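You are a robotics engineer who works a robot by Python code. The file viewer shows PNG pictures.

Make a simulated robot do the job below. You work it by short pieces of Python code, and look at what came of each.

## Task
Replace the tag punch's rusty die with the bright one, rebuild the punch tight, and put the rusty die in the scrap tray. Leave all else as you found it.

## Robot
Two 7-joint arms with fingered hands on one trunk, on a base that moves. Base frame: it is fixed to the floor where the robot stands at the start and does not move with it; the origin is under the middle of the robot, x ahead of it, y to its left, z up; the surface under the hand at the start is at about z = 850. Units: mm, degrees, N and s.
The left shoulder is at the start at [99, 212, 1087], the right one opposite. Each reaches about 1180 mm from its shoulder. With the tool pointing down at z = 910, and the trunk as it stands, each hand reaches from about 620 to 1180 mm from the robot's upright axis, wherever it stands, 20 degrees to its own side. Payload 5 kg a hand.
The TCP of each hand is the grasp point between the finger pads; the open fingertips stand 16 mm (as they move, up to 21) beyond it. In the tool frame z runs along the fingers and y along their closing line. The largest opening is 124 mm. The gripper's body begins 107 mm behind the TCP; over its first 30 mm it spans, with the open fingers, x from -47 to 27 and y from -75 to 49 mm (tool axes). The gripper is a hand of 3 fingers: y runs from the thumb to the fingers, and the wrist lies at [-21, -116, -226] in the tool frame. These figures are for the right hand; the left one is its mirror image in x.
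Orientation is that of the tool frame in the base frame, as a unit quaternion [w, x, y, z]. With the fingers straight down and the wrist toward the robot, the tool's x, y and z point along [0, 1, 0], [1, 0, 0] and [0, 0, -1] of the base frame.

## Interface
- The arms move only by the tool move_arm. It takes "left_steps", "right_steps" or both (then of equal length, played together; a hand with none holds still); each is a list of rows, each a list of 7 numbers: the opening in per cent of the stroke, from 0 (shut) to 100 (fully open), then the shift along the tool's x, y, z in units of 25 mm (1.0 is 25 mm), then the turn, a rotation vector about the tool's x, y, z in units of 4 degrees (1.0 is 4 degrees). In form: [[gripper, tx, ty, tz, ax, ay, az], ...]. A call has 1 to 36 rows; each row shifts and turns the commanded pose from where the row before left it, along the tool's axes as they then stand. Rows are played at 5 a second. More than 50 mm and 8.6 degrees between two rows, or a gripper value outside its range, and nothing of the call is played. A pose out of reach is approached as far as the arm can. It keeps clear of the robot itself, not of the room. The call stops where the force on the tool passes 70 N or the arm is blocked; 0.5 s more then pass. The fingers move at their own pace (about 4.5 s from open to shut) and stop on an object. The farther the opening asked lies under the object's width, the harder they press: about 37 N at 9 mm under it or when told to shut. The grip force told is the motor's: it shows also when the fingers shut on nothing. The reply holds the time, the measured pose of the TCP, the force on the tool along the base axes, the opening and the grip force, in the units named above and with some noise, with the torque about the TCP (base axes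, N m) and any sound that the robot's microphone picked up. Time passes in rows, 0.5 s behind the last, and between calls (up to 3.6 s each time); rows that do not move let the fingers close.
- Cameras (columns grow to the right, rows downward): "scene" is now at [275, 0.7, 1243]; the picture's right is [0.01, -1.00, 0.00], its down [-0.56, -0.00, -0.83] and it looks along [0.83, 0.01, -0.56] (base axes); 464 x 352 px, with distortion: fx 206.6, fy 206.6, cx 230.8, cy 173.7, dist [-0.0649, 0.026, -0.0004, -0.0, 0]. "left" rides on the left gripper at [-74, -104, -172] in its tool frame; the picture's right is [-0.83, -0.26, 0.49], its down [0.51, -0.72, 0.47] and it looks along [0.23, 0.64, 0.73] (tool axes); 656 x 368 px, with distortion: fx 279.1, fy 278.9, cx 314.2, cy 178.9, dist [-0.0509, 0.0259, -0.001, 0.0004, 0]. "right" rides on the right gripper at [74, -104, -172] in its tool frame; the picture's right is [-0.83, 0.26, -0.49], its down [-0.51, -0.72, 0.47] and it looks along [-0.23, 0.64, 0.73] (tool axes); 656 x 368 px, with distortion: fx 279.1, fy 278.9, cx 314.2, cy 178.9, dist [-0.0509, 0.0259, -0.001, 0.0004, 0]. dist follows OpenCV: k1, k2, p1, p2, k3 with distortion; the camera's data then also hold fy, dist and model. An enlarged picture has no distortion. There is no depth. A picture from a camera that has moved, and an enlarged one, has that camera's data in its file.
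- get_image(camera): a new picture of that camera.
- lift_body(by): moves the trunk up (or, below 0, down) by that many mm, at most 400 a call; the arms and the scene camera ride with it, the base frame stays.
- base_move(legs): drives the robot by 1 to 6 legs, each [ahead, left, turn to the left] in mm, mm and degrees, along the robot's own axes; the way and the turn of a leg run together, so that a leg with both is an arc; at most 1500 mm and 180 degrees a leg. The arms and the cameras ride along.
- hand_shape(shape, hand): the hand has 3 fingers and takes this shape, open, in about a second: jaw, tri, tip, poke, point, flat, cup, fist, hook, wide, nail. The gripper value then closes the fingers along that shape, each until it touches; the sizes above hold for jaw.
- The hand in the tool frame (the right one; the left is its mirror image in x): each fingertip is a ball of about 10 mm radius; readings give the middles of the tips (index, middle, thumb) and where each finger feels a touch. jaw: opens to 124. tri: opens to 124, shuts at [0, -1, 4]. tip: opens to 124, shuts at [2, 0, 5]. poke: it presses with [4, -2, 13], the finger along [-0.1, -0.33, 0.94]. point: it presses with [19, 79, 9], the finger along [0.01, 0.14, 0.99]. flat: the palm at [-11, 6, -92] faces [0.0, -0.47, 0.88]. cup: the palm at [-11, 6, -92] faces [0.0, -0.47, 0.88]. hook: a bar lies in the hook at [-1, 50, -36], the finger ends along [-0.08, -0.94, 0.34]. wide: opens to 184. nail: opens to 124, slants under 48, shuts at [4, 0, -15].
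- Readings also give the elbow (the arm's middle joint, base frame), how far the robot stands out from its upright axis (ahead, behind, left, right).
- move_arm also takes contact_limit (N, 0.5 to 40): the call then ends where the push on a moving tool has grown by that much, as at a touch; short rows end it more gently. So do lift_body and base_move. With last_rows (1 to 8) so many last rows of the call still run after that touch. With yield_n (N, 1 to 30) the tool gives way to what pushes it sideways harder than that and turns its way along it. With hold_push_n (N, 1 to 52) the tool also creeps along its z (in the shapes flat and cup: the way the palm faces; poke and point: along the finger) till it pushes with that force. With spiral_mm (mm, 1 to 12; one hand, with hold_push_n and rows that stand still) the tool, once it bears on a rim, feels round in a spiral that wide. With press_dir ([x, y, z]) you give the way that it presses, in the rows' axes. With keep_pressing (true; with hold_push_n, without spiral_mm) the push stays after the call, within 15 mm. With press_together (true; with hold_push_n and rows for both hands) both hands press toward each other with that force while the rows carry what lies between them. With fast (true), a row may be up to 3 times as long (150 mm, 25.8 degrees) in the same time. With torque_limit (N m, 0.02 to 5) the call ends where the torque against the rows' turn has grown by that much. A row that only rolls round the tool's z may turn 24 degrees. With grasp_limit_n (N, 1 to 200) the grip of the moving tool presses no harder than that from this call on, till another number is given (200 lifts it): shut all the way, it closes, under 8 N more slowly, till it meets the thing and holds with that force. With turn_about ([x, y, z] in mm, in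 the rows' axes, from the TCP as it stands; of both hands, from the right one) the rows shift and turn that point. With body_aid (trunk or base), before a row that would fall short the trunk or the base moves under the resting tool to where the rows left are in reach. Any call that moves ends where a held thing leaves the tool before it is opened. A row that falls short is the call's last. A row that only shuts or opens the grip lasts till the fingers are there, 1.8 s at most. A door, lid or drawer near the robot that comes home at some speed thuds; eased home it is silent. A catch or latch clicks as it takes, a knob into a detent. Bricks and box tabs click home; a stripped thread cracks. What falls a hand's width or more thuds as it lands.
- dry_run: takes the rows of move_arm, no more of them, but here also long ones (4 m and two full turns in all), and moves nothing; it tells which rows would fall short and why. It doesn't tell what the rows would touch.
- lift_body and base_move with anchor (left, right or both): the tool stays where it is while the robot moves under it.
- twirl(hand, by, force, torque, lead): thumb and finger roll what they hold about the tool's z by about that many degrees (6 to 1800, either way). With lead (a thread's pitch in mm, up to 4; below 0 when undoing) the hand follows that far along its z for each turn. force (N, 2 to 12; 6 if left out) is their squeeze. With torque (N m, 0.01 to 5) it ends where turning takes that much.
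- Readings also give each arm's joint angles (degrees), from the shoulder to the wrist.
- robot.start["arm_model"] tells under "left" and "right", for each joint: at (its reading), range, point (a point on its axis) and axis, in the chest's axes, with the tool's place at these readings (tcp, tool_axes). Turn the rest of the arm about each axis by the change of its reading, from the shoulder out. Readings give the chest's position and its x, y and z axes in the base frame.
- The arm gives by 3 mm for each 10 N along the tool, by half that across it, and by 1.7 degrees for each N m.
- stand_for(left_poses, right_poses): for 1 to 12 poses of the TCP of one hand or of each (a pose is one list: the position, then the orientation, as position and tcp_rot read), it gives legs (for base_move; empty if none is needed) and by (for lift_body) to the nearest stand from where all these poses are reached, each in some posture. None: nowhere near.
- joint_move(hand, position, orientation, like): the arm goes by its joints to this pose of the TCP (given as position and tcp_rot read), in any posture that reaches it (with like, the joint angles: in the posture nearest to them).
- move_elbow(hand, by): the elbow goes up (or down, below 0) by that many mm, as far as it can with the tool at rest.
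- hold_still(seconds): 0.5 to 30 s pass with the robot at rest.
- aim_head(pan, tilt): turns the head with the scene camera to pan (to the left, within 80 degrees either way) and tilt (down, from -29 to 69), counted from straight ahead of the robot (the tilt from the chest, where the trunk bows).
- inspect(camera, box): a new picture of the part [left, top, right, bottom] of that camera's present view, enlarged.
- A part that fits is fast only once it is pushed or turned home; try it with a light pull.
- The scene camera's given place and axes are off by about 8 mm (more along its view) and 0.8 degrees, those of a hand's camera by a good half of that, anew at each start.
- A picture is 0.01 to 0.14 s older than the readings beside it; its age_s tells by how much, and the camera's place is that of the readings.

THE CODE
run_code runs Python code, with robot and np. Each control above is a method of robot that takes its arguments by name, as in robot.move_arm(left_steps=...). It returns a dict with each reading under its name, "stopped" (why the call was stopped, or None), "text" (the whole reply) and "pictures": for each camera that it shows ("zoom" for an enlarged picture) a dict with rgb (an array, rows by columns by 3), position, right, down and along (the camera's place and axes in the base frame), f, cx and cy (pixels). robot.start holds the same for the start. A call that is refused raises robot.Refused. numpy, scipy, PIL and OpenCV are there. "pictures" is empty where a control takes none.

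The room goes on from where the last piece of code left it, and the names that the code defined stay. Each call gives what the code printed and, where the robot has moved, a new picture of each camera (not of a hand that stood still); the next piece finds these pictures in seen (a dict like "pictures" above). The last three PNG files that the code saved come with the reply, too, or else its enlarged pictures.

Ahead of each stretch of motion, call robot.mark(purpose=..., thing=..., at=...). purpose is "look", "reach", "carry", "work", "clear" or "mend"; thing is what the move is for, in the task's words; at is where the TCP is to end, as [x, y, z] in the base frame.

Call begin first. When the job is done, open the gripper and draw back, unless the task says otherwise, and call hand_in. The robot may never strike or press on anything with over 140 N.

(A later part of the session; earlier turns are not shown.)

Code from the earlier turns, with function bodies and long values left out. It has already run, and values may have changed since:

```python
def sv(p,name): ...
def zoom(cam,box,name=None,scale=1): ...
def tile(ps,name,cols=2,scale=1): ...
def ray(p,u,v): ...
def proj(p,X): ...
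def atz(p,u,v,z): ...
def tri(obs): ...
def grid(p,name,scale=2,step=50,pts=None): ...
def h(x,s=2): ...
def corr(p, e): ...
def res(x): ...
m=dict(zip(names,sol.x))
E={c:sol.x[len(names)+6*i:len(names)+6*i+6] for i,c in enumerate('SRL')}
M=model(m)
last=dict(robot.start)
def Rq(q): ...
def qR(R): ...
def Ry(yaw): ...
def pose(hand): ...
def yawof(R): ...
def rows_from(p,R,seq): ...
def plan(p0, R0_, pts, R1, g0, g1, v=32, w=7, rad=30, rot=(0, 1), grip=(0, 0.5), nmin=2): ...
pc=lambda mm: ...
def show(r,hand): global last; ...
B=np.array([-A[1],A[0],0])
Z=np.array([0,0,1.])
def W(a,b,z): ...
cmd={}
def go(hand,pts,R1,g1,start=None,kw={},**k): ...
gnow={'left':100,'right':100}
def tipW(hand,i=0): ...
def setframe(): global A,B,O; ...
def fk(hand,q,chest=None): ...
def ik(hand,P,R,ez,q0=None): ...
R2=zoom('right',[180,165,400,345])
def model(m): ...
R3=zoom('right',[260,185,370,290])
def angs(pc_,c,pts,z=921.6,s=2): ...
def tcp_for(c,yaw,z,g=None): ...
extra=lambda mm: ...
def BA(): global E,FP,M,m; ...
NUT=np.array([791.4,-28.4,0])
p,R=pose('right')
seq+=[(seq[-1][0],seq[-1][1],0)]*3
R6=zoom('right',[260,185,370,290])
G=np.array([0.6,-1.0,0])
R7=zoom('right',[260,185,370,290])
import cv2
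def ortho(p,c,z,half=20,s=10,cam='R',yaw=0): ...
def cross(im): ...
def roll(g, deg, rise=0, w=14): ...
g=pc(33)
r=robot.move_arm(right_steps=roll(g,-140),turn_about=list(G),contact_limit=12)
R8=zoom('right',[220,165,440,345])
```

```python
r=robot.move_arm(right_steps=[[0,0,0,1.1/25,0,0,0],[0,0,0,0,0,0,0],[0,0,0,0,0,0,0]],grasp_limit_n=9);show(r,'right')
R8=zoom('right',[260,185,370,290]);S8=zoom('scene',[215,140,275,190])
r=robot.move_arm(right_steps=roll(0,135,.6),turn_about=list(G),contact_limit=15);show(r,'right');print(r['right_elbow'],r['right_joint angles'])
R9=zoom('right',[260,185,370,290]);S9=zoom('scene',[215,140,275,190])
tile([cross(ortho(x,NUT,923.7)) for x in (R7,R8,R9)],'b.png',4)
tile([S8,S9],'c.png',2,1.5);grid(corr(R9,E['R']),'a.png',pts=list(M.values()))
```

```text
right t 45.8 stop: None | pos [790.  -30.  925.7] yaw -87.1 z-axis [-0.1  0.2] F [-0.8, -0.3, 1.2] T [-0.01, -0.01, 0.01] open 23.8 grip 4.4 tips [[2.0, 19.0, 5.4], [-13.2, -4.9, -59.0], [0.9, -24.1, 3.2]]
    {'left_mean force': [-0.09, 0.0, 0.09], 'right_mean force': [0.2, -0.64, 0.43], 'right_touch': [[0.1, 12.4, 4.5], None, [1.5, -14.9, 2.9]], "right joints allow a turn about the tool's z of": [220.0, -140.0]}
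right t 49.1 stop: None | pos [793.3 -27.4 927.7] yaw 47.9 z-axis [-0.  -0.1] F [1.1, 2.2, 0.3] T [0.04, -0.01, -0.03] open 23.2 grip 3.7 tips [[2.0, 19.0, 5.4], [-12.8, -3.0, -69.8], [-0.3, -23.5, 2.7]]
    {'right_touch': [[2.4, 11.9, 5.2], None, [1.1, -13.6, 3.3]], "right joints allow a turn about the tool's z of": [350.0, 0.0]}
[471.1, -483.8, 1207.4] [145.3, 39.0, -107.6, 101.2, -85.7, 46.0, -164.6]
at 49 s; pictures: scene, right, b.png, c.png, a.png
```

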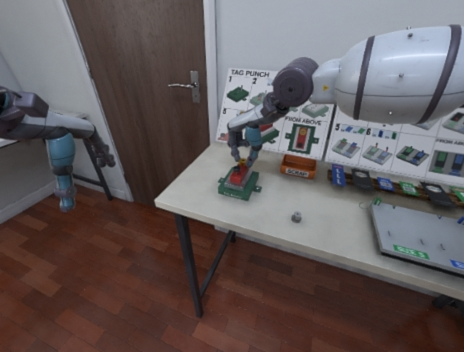

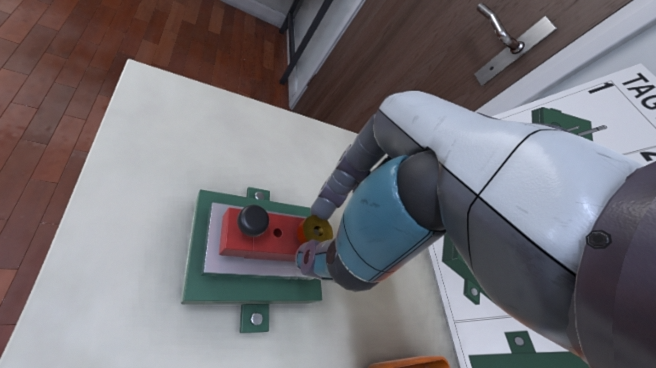

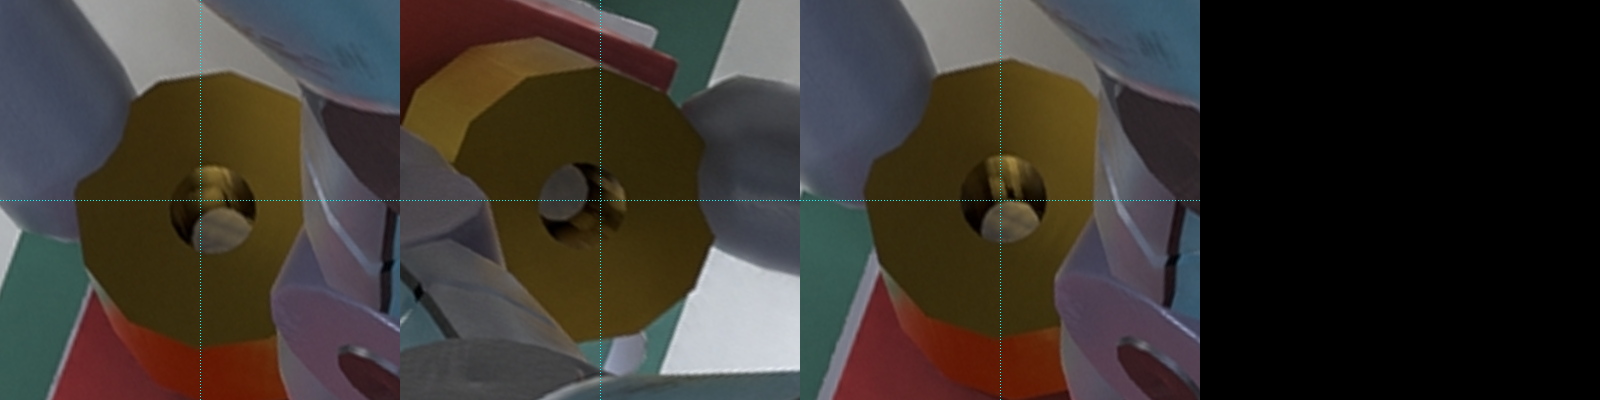

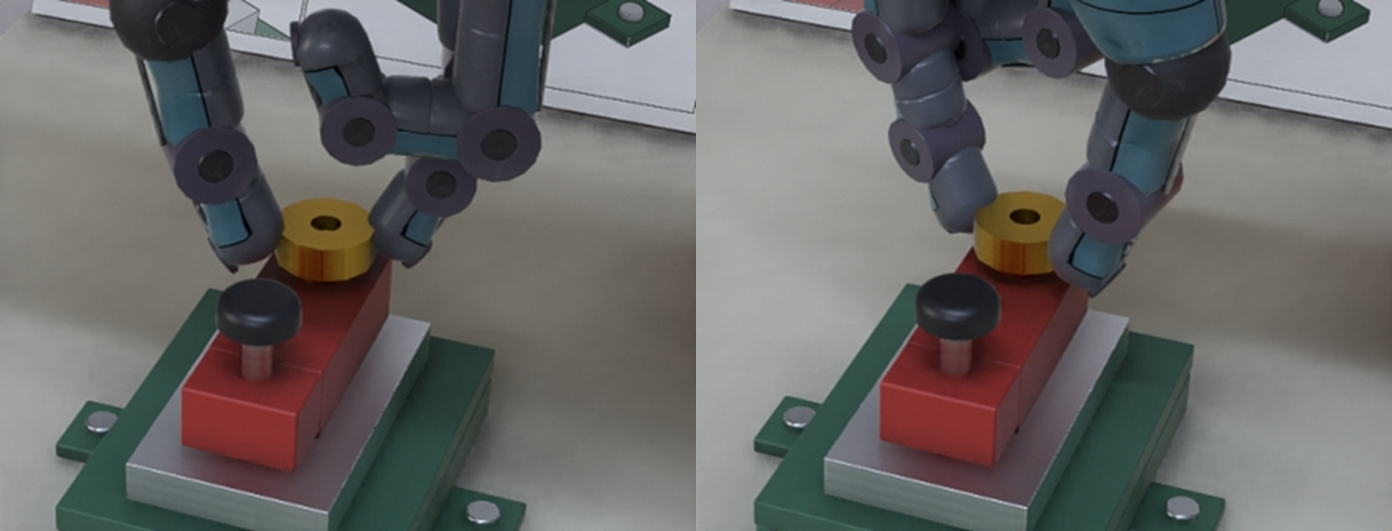

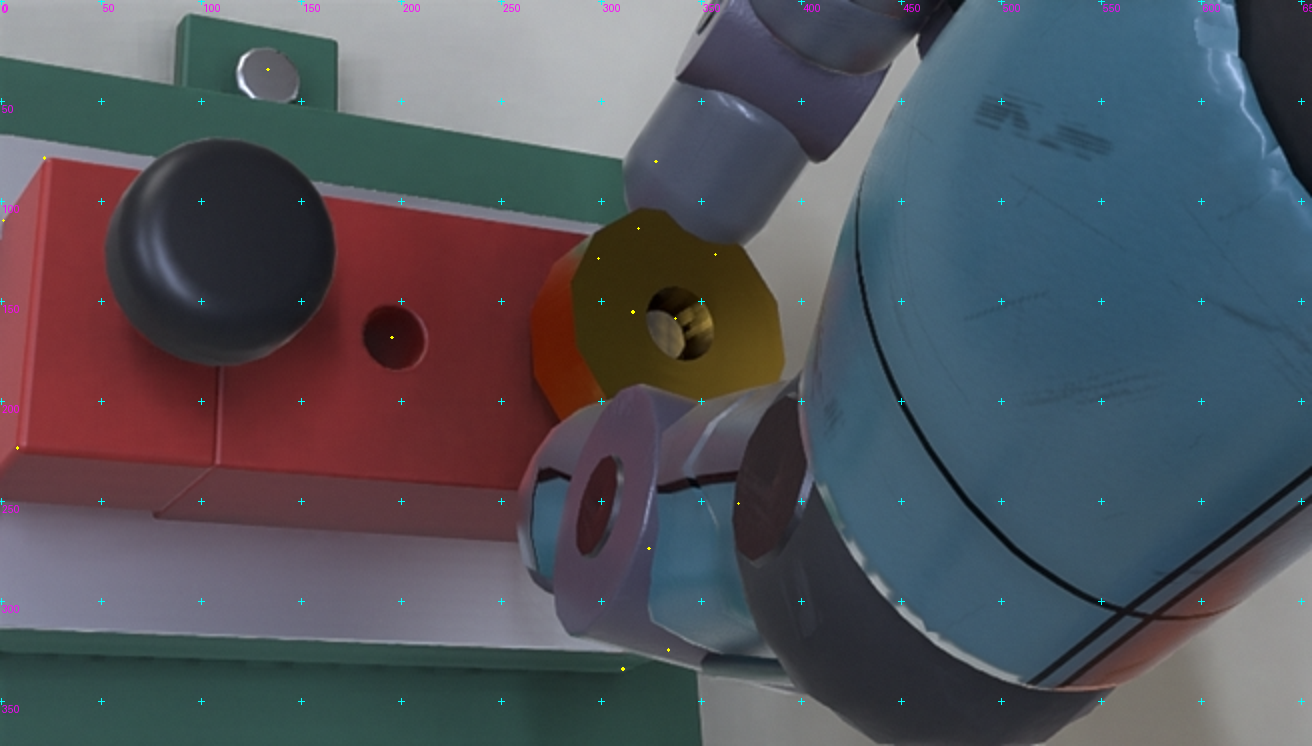

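```python
def subpix(res_):
    _,mx,_,(x,y)=cv2.minMaxLoc(res_)
    f=lambda a,b,c:0.5*(a-c)/(a-2*b+c)
    return np.array([x+f(*res_[y,x-1:x+2]),y+f(*res_[y-1:y+2,x])]),mx
def match(ref,box,img,marg=25):
    l,t,r_,b=box;T=ref[t:b,l:r_];l0,t0=max(l-marg,0),max(t-marg,0);I=img[t0:b+marg,l0:r_+marg]
    d,q=subpix(cv2.matchTemplate(I,T,cv2.TM_CCOEFF_NORMED));return d+[l0-l,t0-t],q
def nutrise():
    s=zoom('scene',[215,140,275,190])
    d0,q0=match(S9['rgb'],(30,255,110,350),s['rgb']);d1,q1=match(S9['rgb'],(203,134,238,160),s['rgb'])
    k=(proj(S9,M['nut'])-proj(S9,M['nut']+Z))[1]
    return s,round(float((d0-d1)[1]/k),2),round(float((d1-d0)[0]/2.1),2),round(q1,2)
d0,_=match(S9['rgb'],(30,255,110,330),S8['rgb']);d1,_=match(S9['rgb'],(203,134,238,160),S8['rgb']);print(d0,d1,(proj(S9,M['nut'])-proj(S9,M['nut']+Z)))
def nutrise():
    s=zoom('scene',[215,140,275,190])
    d0,q0=match(S9['rgb'],(30,255,110,330),s['rgb'],15);d1,q1=match(S9['rgb'],(203,134,238,160),s['rgb'],30)
    k=(proj(S9,M['nut'])-proj(S9,M['nut']+Z))[1]
    return s,round(float((d0-d1)[1]/k),2),round(float((d1-d0)[0]/2.1),2),round(q1,2)
def stroke(deg,rise,dz=0,lim=10,w=18):
    g=pc(33)
    rows=[[g,0,0,0,0,0,0]]+roll(g,-deg,dz,w=20)+[[0,0,0,0,0,0,0]]*2+roll(0,deg,rise,w=w)
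    r=robot.move_arm(right_steps=rows,turn_about=list(G),contact_limit=18,grasp_limit_n=lim);show(r,'right');return r
ims=[]
for i in range(3):
    r=stroke(130,.7,dz=-.5 if i<2 else 0);s,*o=nutrise();ims.append(s);print(o)
    if r['stopped'] or abs(o[0]-.7*(i+1))>.8: break
tile(ims,'c.png',3,1);R9=zoom('right',[260,185,370,290],'a.png')
```

```text
[-1.27  3.1 ] [-1.93  4.44] [-0.07  2.06]
right t 56.4 stop: None | pos [793.8 -27.5 927.4] yaw 47.9 z-axis [-0.2  0.2] F [-0.2, 3.7, 0.7] T [0.04, -0.04, 0.0] open 22.1 grip 9.9 tips [[2.0, 19.0, 5.4], [-12.0, -3.3, -71.0], [1.1, -23.0, 2.6]]
    {'right_touch': [[2.8, 11.2, 4.8], None, [-0.8, -13.8, 2.9]], "right joints allow a turn about the tool's z of": [350.0, 0.0]}
[0.24, -0.22, 0.99]
right t 63.1 stop: None | pos [792.6 -29.1 928.4] yaw 48.3 z-axis [0.3 0. ] F [3.0, 1.3, 0.5] T [0.02, -0.01, -0.03] open 19.8 grip 9.8 tips [[2.4, 18.5, 6.4], [-12.8, -3.0, -71.0], [1.1, -23.0, 2.6]]
    {'right_touch': [[2.4, 11.1, 5.7], None, [0.4, -14.2, 3.3]], "right joints allow a turn about the tool's z of": [350.0, 0.0]}
[0.74, -0.06, 0.98]
right t 70.4 stop: None | pos [792.2 -29.  928.5] yaw 48.1 z-axis [0.  0.1] F [0.5, 2.0, -0.2] T [0.05, 0.0, -0.02] open 22.5 grip 9.7 tips [[1.7, 19.8, 5.8], [-11.9, -4.4, -70.3], [0.4, -23.1, 2.3]]
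    {'right_touch': [[3.5, 13.1, 5.3], None, [-1.1, -14.4, 2.7]], "right joints allow a turn about the tool's z of": [350.0, 0.0]}
[1.01, -0.22, 0.99]
at 70 s; pictures: scene, c.png, a.png
```

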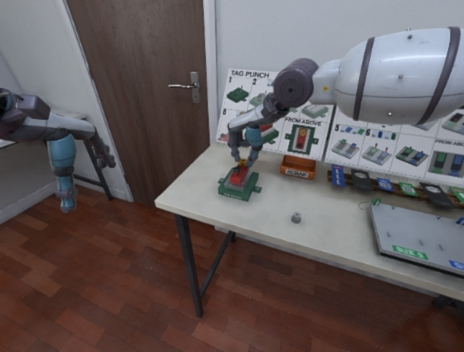

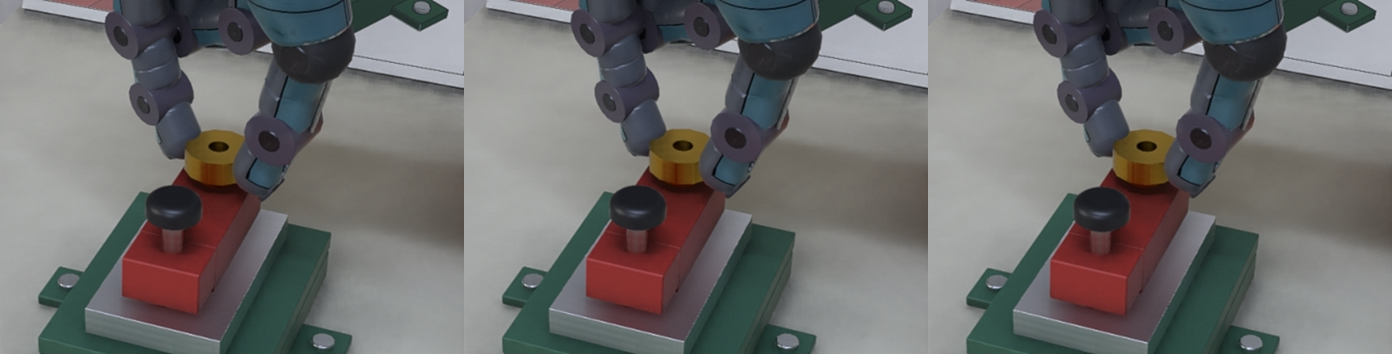

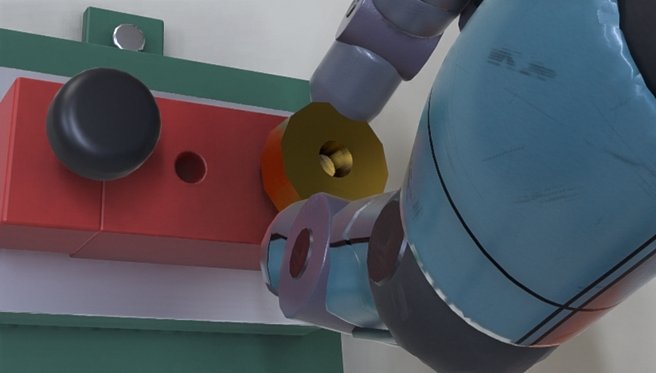

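```python
g=pc(35)
Ra=zoom('right',[270,200,360,265])
r=robot.move_arm(right_steps=[[g,0,0,0,0,0,0]]+roll(g,-135,-1.5,w=20),turn_about=list(G),contact_limit=18);show(r,'right')
Rb=zoom('right',[270,200,360,265]);print(nutrise()[1:])
r=robot.move_arm(right_steps=[[0,0,0,0,0,0,0]]*2+roll(0,135,.45,w=18),turn_about=list(G),contact_limit=18);show(r,'right')
Rc=zoom('right',[270,200,360,265]);print(nutrise()[1:])
tile([cross(ortho(x,NUT,925.5,18,12)) for x in (Ra,Rb,Rc)],'b.png',3)
```

```text
right t 74.5 stop: None | pos [790.6 -28.4 924.7] yaw -87.0 z-axis [-0.1  0.2] F [-0.5, 0.4, -0.1] T [0.03, 0.0, -0.01] open 35.3 grip 0.1 tips [[0.7, 27.4, 4.6], [-12.9, -4.9, -56.8], [-0.3, -28.2, 2.8]]
    {"right joints allow a turn about the tool's z of": [220.0, -140.0]}
(1.18, -0.16, 0.96)
right t 78.8 stop: None | pos [793.2 -28.2 925.4] yaw 47.8 z-axis [-0.1  0.1] F [0.5, 0.2, 0.5] T [-0.03, -0.04, -0.02] open 20.7 grip 10.1 tips [[2.3, 19.2, 5.1], [-12.5, -2.9, -71.1], [-0.5, -22.5, 4.1]]
    {'right_touch': [[2.5, 12.4, 5.3], None, [-0.6, -13.7, 3.6]], "right joints allow a turn about the tool's z of": [350.0, 0.0]}
(1.78, -0.04, 0.98)
at 79 s; pictures: scene, b.png
```

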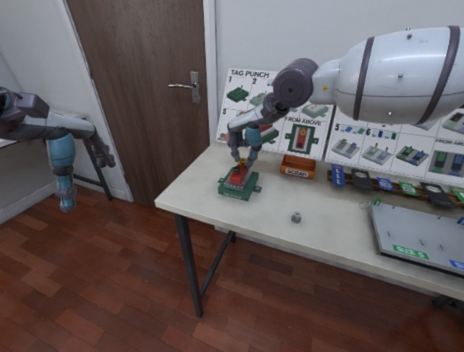

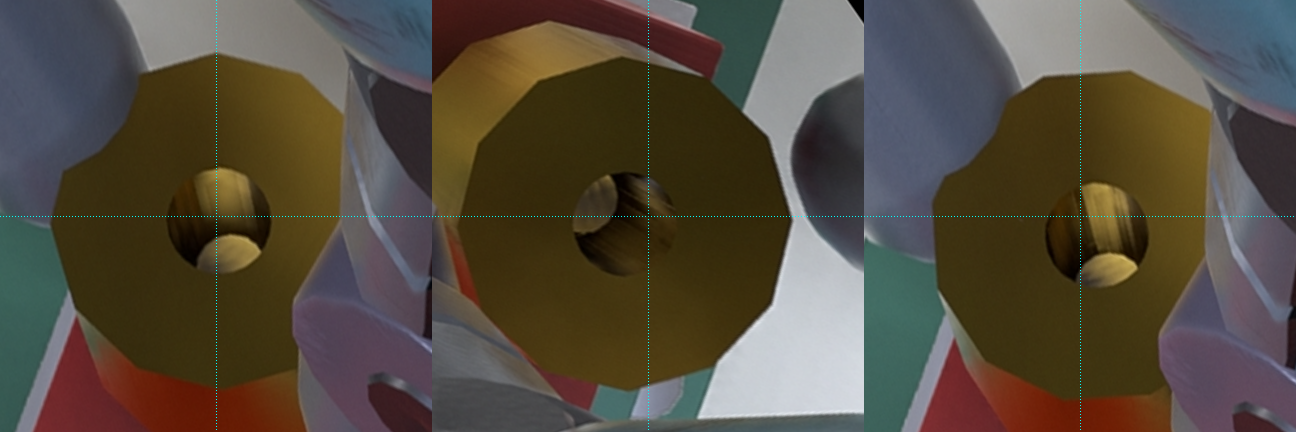

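```python
def stroke(deg,rise,dz=0,pull=0,lim=10,w=20):
    g=pc(35);fw=roll(0,deg,rise,w=w)
    for row in fw[-2:]: row[3]-=pull/2/25
    rows=[[g,0,0,0,0,0,0]]+roll(g,-deg,dz,w=22)+[[0,0,0,0,0,0,0]]*2+fw
    r=robot.move_arm(right_steps=rows,turn_about=list(G),contact_limit=18,grasp_limit_n=lim)
    global last;last={**last,**{k:v for k,v in r.items() if k!='pictures'}}
    print(r['clock'],r['stopped'],r['right_position'],r['right_force'],r['right_ft_torque'],r['right_opening'],r.get('right_touch'),[k for k in r if k not in robot.start and 'touch' not in k and 'allow' not in k]);return r
prev=1.78;pull=0;nstr=0;ims=[]
for i in range(6):
    r=stroke(135,.47,dz=-pull+(.5 if i==0 else 0),pull=1.8);pull=1.8;nstr+=1;s,*o=nutrise();ims.append(s);print('   ',o)
    d=o[0]-prev;prev=o[0]
    if r['stopped'] or d>1.0 or d<0.05: break
tile(ims,'c.png',3,1);R9=zoom('right',[260,185,370,290],'a.png')
```

```text
85.7 None [792.7, -28.5, 929.0] [0.9, -0.2, -4.1] [-0.01, -0.05, -0.06] 20.7 [[4.0, 12.3, 4.6], None, [-0.9, -13.4, 2.6]] []
    [2.15, -0.13, 0.98]
93.4 None [793.2, -27.6, 928.2] [0.1, 0.8, -2.9] [0.01, -0.01, -0.04] 20.1 [[3.0, 11.3, 4.1], None, [-0.5, -13.3, 3.6]] []
    [2.5, -0.12, 0.99]
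100.6 None [792.7, -28.6, 929.2] [0.3, 1.5, -3.7] [0.04, 0.0, -0.05] 22.8 [[2.0, 13.1, 4.9], None, [0.0, -14.2, 4.2]] []
    [2.98, -0.1, 0.98]
107.5 None [793.0, -28.2, 929.0] [-1.2, -0.4, -2.0] [-0.01, -0.01, -0.04] 20.5 [[3.6, 11.6, 4.8], None, [0.1, -14.4, 3.5]] []
    [3.59, -0.02, 0.98]
114.4 None [792.9, -27.4, 929.5] [1.2, 0.9, -4.8] [0.01, -0.07, -0.03] 19.1 [[3.0, 11.7, 6.2], None, [0.4, -13.4, 3.2]] []
    [4.07, -0.02, 0.98]
123.0 None [793.1, -27.4, 929.6] [-1.1, -0.5, -0.5] [-0.04, -0.01, 0.0] 24.6 [[2.9, 12.4, 3.7], None, [0.3, -14.3, 2.6]] []
    [6.05, 0.22, 0.97]
at 123 s; pictures: scene, right, c.png, a.png
```

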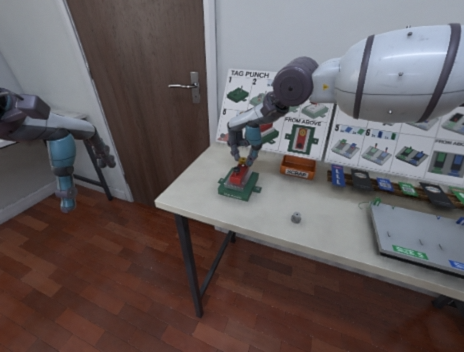

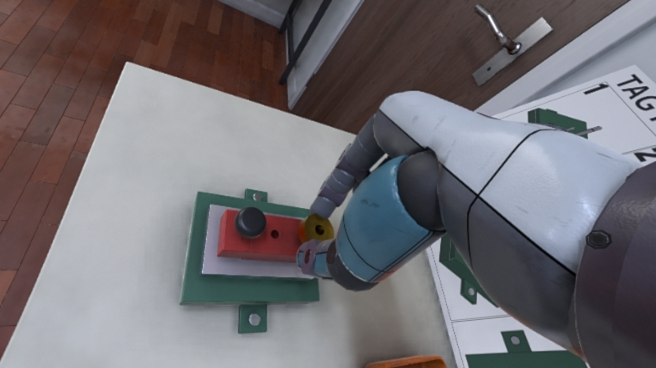

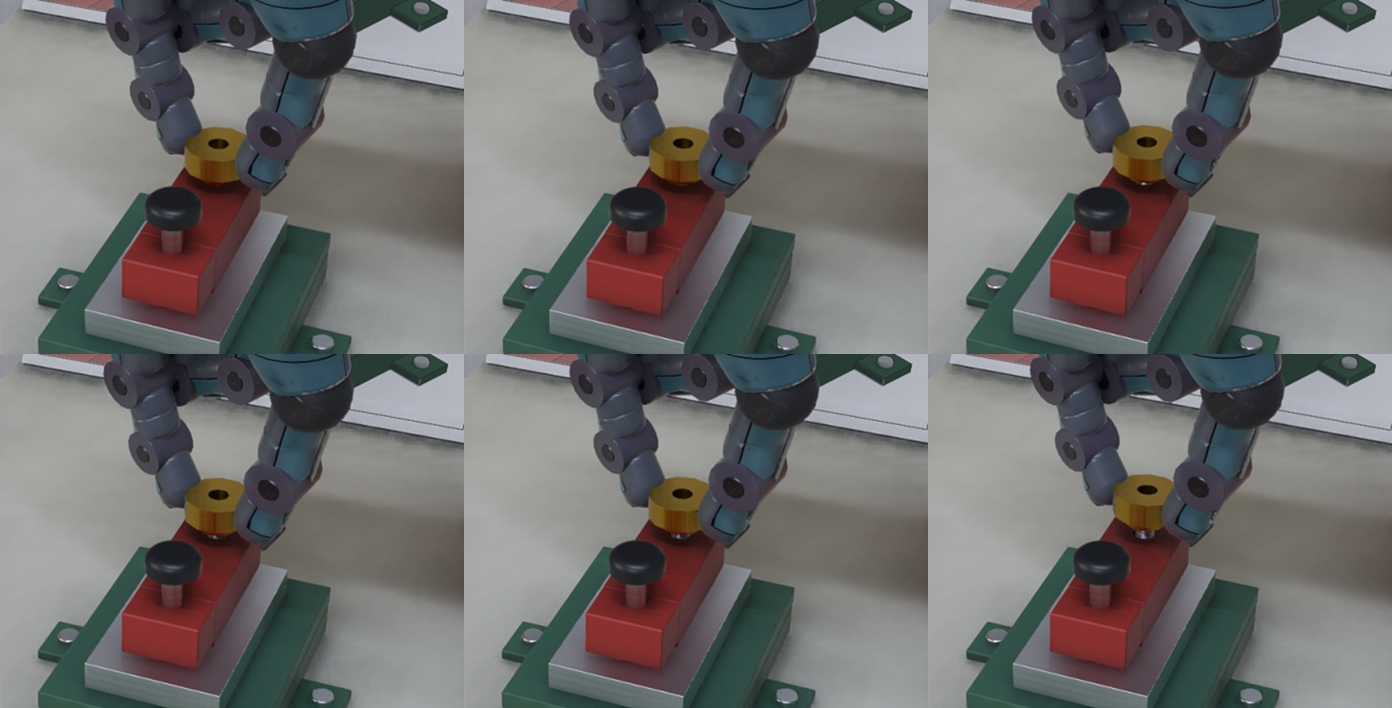

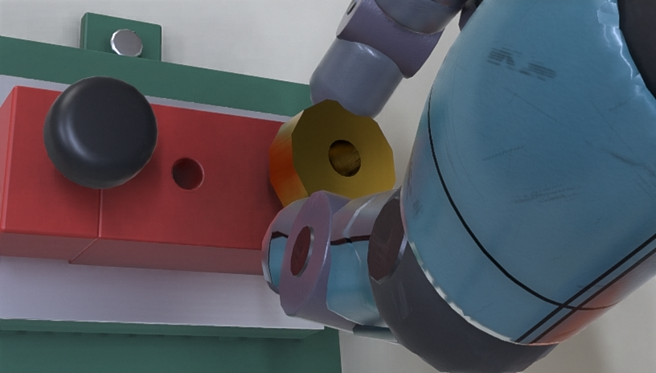

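```python
Rnut_on=zoom('right',[270,200,360,265])
p,R=pose('right');nutset=W(20,-150,871)
robot.mark(purpose='carry',thing='brass nut to the table',at=list(nutset-Z*5))
r=robot.move_arm(right_steps=[[0,0,0,-k/25,0,0,0] for k in (2,3,4,5)],contact_limit=6);show(r,'right')
if not r['stopped']:
    cmd['right']=None;gnow['right']=0;p,R=pose('right')
    r=go('right',[p+Z*12-B*10,nutset+Z*70,nutset],Ry(35),0,rad=45);print(r['right_elbow'])
    tile([zoom('right',[260,185,370,290]),zoom('scene',[255,160,325,215])],'a.png',2)
```

```text
right t 124.3 stop: None | pos [791.8 -27.5 943.6] yaw 47.7 z-axis [-0.   0.3] F [0.3, 0.3, -0.4] T [0.0, 0.01, 0.02] open 20.9 grip 9.7 tips [[2.4, 19.5, 5.1], [-12.8, -3.1, -71.2], [1.1, -21.9, 3.0]]
    {'right_touch': [[3.3, 13.1, 5.3], None, [-0.5, -13.3, 4.9]], "right joints allow a turn about the tool's z of": [350.0, 0.0]}
right t 126.5 stop: None | pos [ 732.3 -166.5  871.1] yaw 35.5 z-axis [-0.3 -0.3] F [0.4, 0.1, -0.9] T [-0.01, 0.04, 0.02] open 20.3 grip 9.9 tips [[1.5, 18.9, 5.2], [-12.8, -3.1, -71.2], [-0.7, -22.0, 3.2]]
    {'right_touch': [[2.4, 12.4, 4.2], None, [-0.3, -14.7, 3.7]], "right joints allow a turn about the tool's z of": [340.0, -10.0]}
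[379.7, -592.1, 1180.0]
at 127 s; pictures: scene, right, a.png
```

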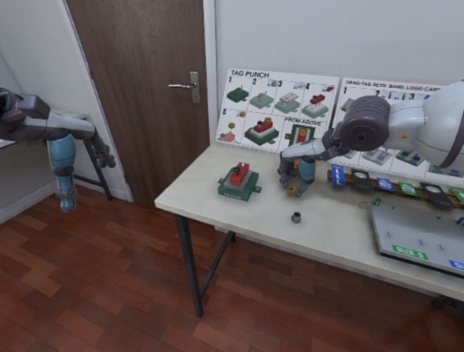

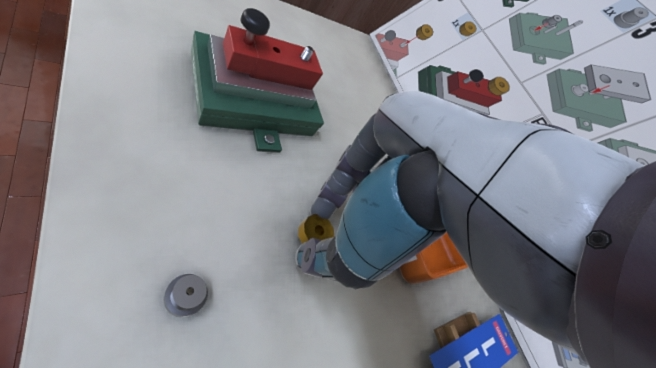

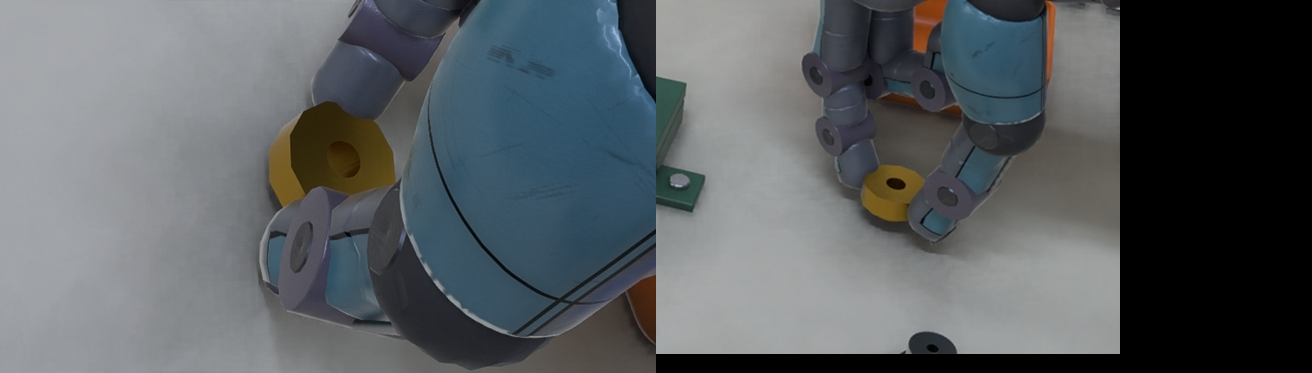

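```python
Rd2=zoom('right',[140,265,240,322]);Rp2=zoom('right',[180,0,340,160])
r=robot.move_arm(right_steps=[[0,0,0,1/25,0,0,0]]*7,contact_limit=2.5);show(r,'right');cmd['right']=None
tile([zoom('right',[260,185,370,290]),zoom('scene',[270,172,315,207])],'a.png',2);grid(Rd2,'b.png');grid(corr(Rp2,E['R']),'c.png',pts=list(M.values()))
```

```text
right t 128.4 stop: stopped in row 7 (right hand): the force on the tool changed by as much as was asked; the commanded pose now lies on the row's line, as far along as the tool got | pos [ 731.7 -166.2  867. ] yaw 35.5 z-axis [-0.1 -0.2] F [0.6, -0.9, 0.9] T [0.0, -0.02, -0.01] open 20.3 grip 10.0 tips [[1.5, 18.9, 5.2], [-12.8, -3.1, -71.2], [-0.7, -22.0, 3.2]]
    {'right_touch': [[2.9, 12.6, 5.5], None, [0.1, -12.9, 3.7]], "right joints allow a turn about the tool's z of": [340.0, -10.0], 'stopped in row 7 (right hand)': "the force on the tool changed by as much as was asked; the commanded pose now lies on the row's line, as far along as the tool got"}
at 128 s; pictures: scene, right, a.png, b.png, c.png
```

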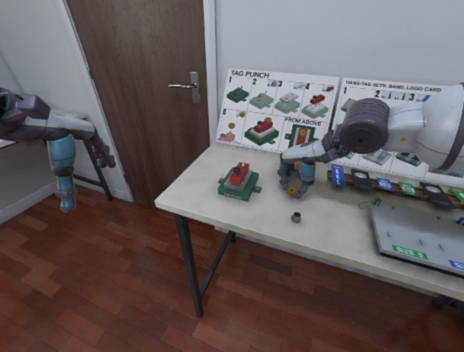

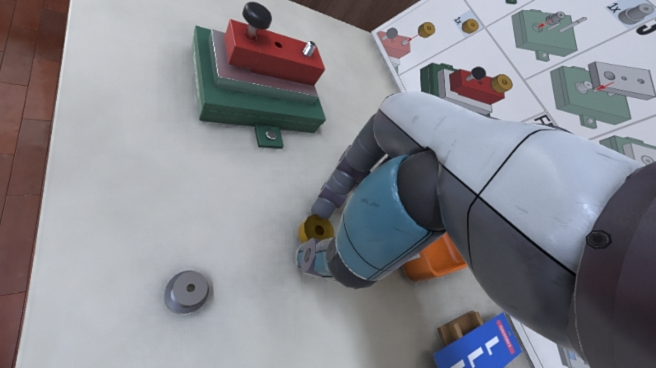

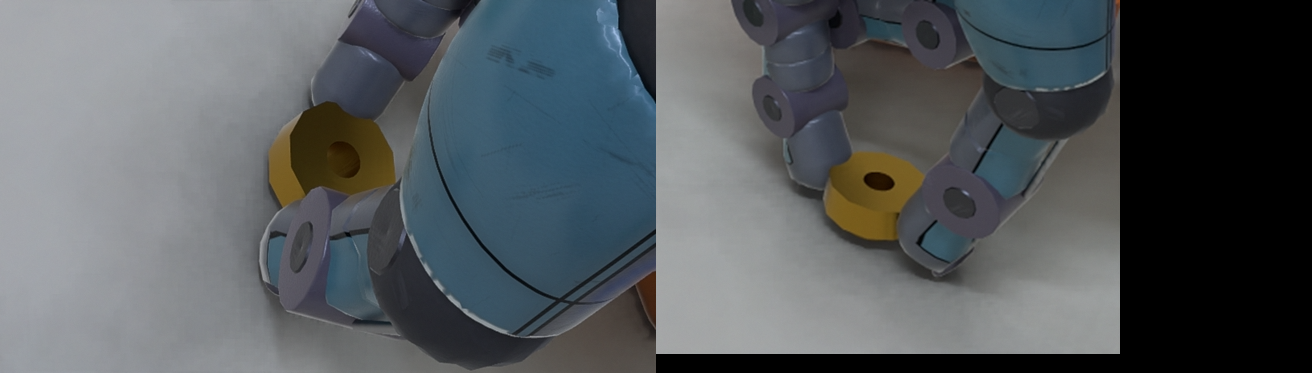

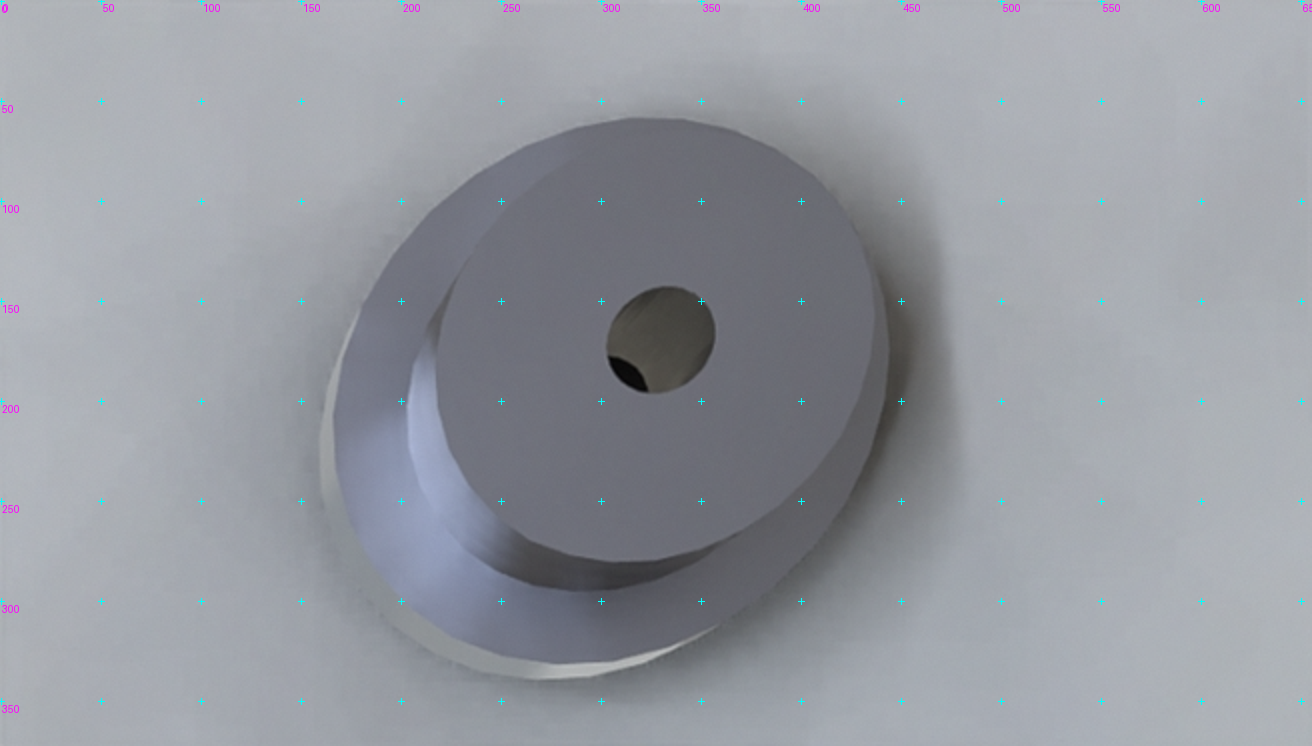

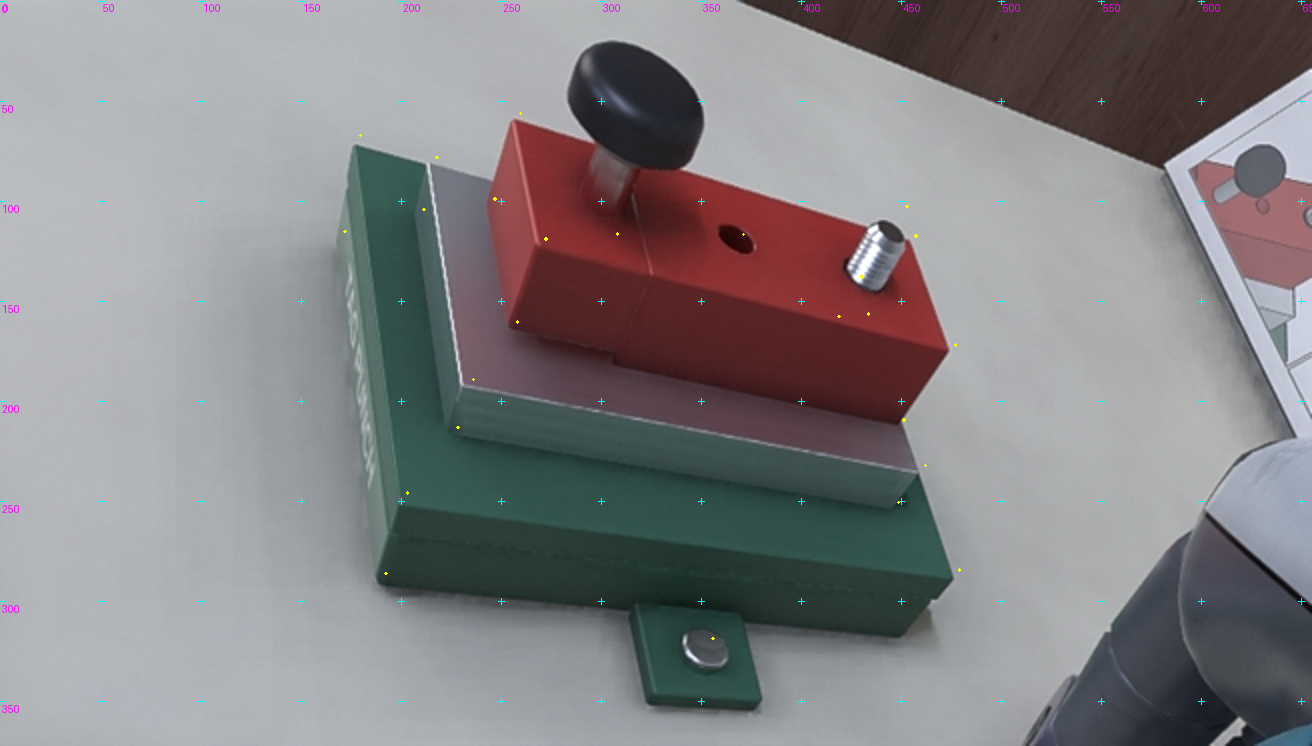

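```python
nut_pick=pose('right')
robot.mark(purpose='clear',thing='brass nut',at=[731,-166,915])
r=robot.move_arm(right_steps=[[pc(36),0,0,0,0,0,0]]);show(r,'right');gnow['right']=pc(36)
def both(sl,sr,kw={},dl=0,dr=0):
    pl,Rl=cmd.get('left') or pose('left');pr,Rr=cmd.get('right') or pose('right')
    sl=[(pl,Rl,gnow['left'])]*dl+sl;sr=[(pr,Rr,gnow['right'])]*dr+sr
    n=max(len(sl),len(sr));sl=sl+[sl[-1]]*(n-len(sl));sr=sr+[sr[-1]]*(n-len(sr))
    r=robot.move_arm(left_steps=rows_from(pl,Rl,sl),right_steps=rows_from(pr,Rr,sr),**kw);show(r,'left');show(r,'right')
    for hd,s in(('left',sl),('right',sr)):
        cmd[hd]=None if r['stopped'] else s[-1][:2];gnow[hd]=s[-1][2]
    print('elbows',r['left_elbow'],r['right_elbow'])
    return r
def pl(hand,pts,R1,g1,**k):
    p,R=cmd.get(hand) or pose(hand);return plan(p,R,pts,R if R1 is None else R1,gnow[hand],g1,**k)
YL=m['yaw']-90
robot.mark(purpose='reach',thing='red head of the tag punch',at=list(W(2,0,905)))
r=both(pl('left',[W(2,0,995),W(2,0,950)],Ry(YL),pc(50),rad=40,rot=(0,.9),w=8),pl('right',[pose('right')[0]+Z*48],None,pc(36),v=12))
print(r['left_joint angles'])
L1=zoom('left',[270,170,490,350]);S1b=zoom('scene',[200,125,290,205]);Rq1=zoom('right',[170,0,370,190])
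grid(corr(L1,E['L']),'a.png',pts=list(M.values()));grid(corr(S1b,E['S']),'b.png',3,pts=list(M.values())+[tipW('left',i) for i in range(3)]);grid(corr(Rq1,E['R']),'c.png',pts=list(M.values())+[tipW('left',i) for i in range(3)])
```

```text
right t 129.9 stop: None | pos [ 731.8 -166.2  867. ] yaw 35.5 z-axis [-0.1 -0.2] F [0.4, -0.4, 0.4] T [0.01, 0.01, -0.01] open 35.4 grip 0.0 tips [[0.7, 28.4, 4.5], [-13.5, -4.2, -57.9], [-0.3, -29.2, 3.8]]
    {'left_mean force': [-0.09, 0.18, 0.03], 'right_mean force': [0.01, -0.06, -0.11], "right joints allow a turn about the tool's z of": [340.0, -10.0]}
left t 134.4 stop: None | pos [764.9 -17.4 950.4] yaw -110.1 z-axis [ 0.1 -0.1] F [0.3, 1.0, 0.9] T [0.0, -0.01, 0.0] open 50.4 grip 0.1 tips [[-9.0, 33.9, 5.4], [14.7, 35.7, 5.3], [0.5, -36.0, 3.5]]
    {"left joints allow a turn about the tool's z of": [110.0, -240.0], "right joints allow a turn about the tool's z of": [340.0, -10.0]}
right t 134.4 stop: None | pos [ 732.3 -167.7  915. ] yaw 35.5 z-axis [-0.1 -0.2] F [0.2, 0.6, 0.7] T [0.01, 0.02, 0.0] open 35.1 grip 0.1 tips [[0.7, 28.4, 4.5], [-12.6, -5.4, -57.2], [-0.3, -29.2, 3.8]]
    {"left joints allow a turn about the tool's z of": [110.0, -240.0], "right joints allow a turn about the tool's z of": [340.0, -10.0]}
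elbows [540.8, 342.0, 957.8] [371.9, -590.1, 1197.5]
[106.5, 19.0, -45.6, 81.7, 95.2, -100.9, -50.4]
at 134 s; pictures: scene, right, left, a.png, b.png, c.png
```

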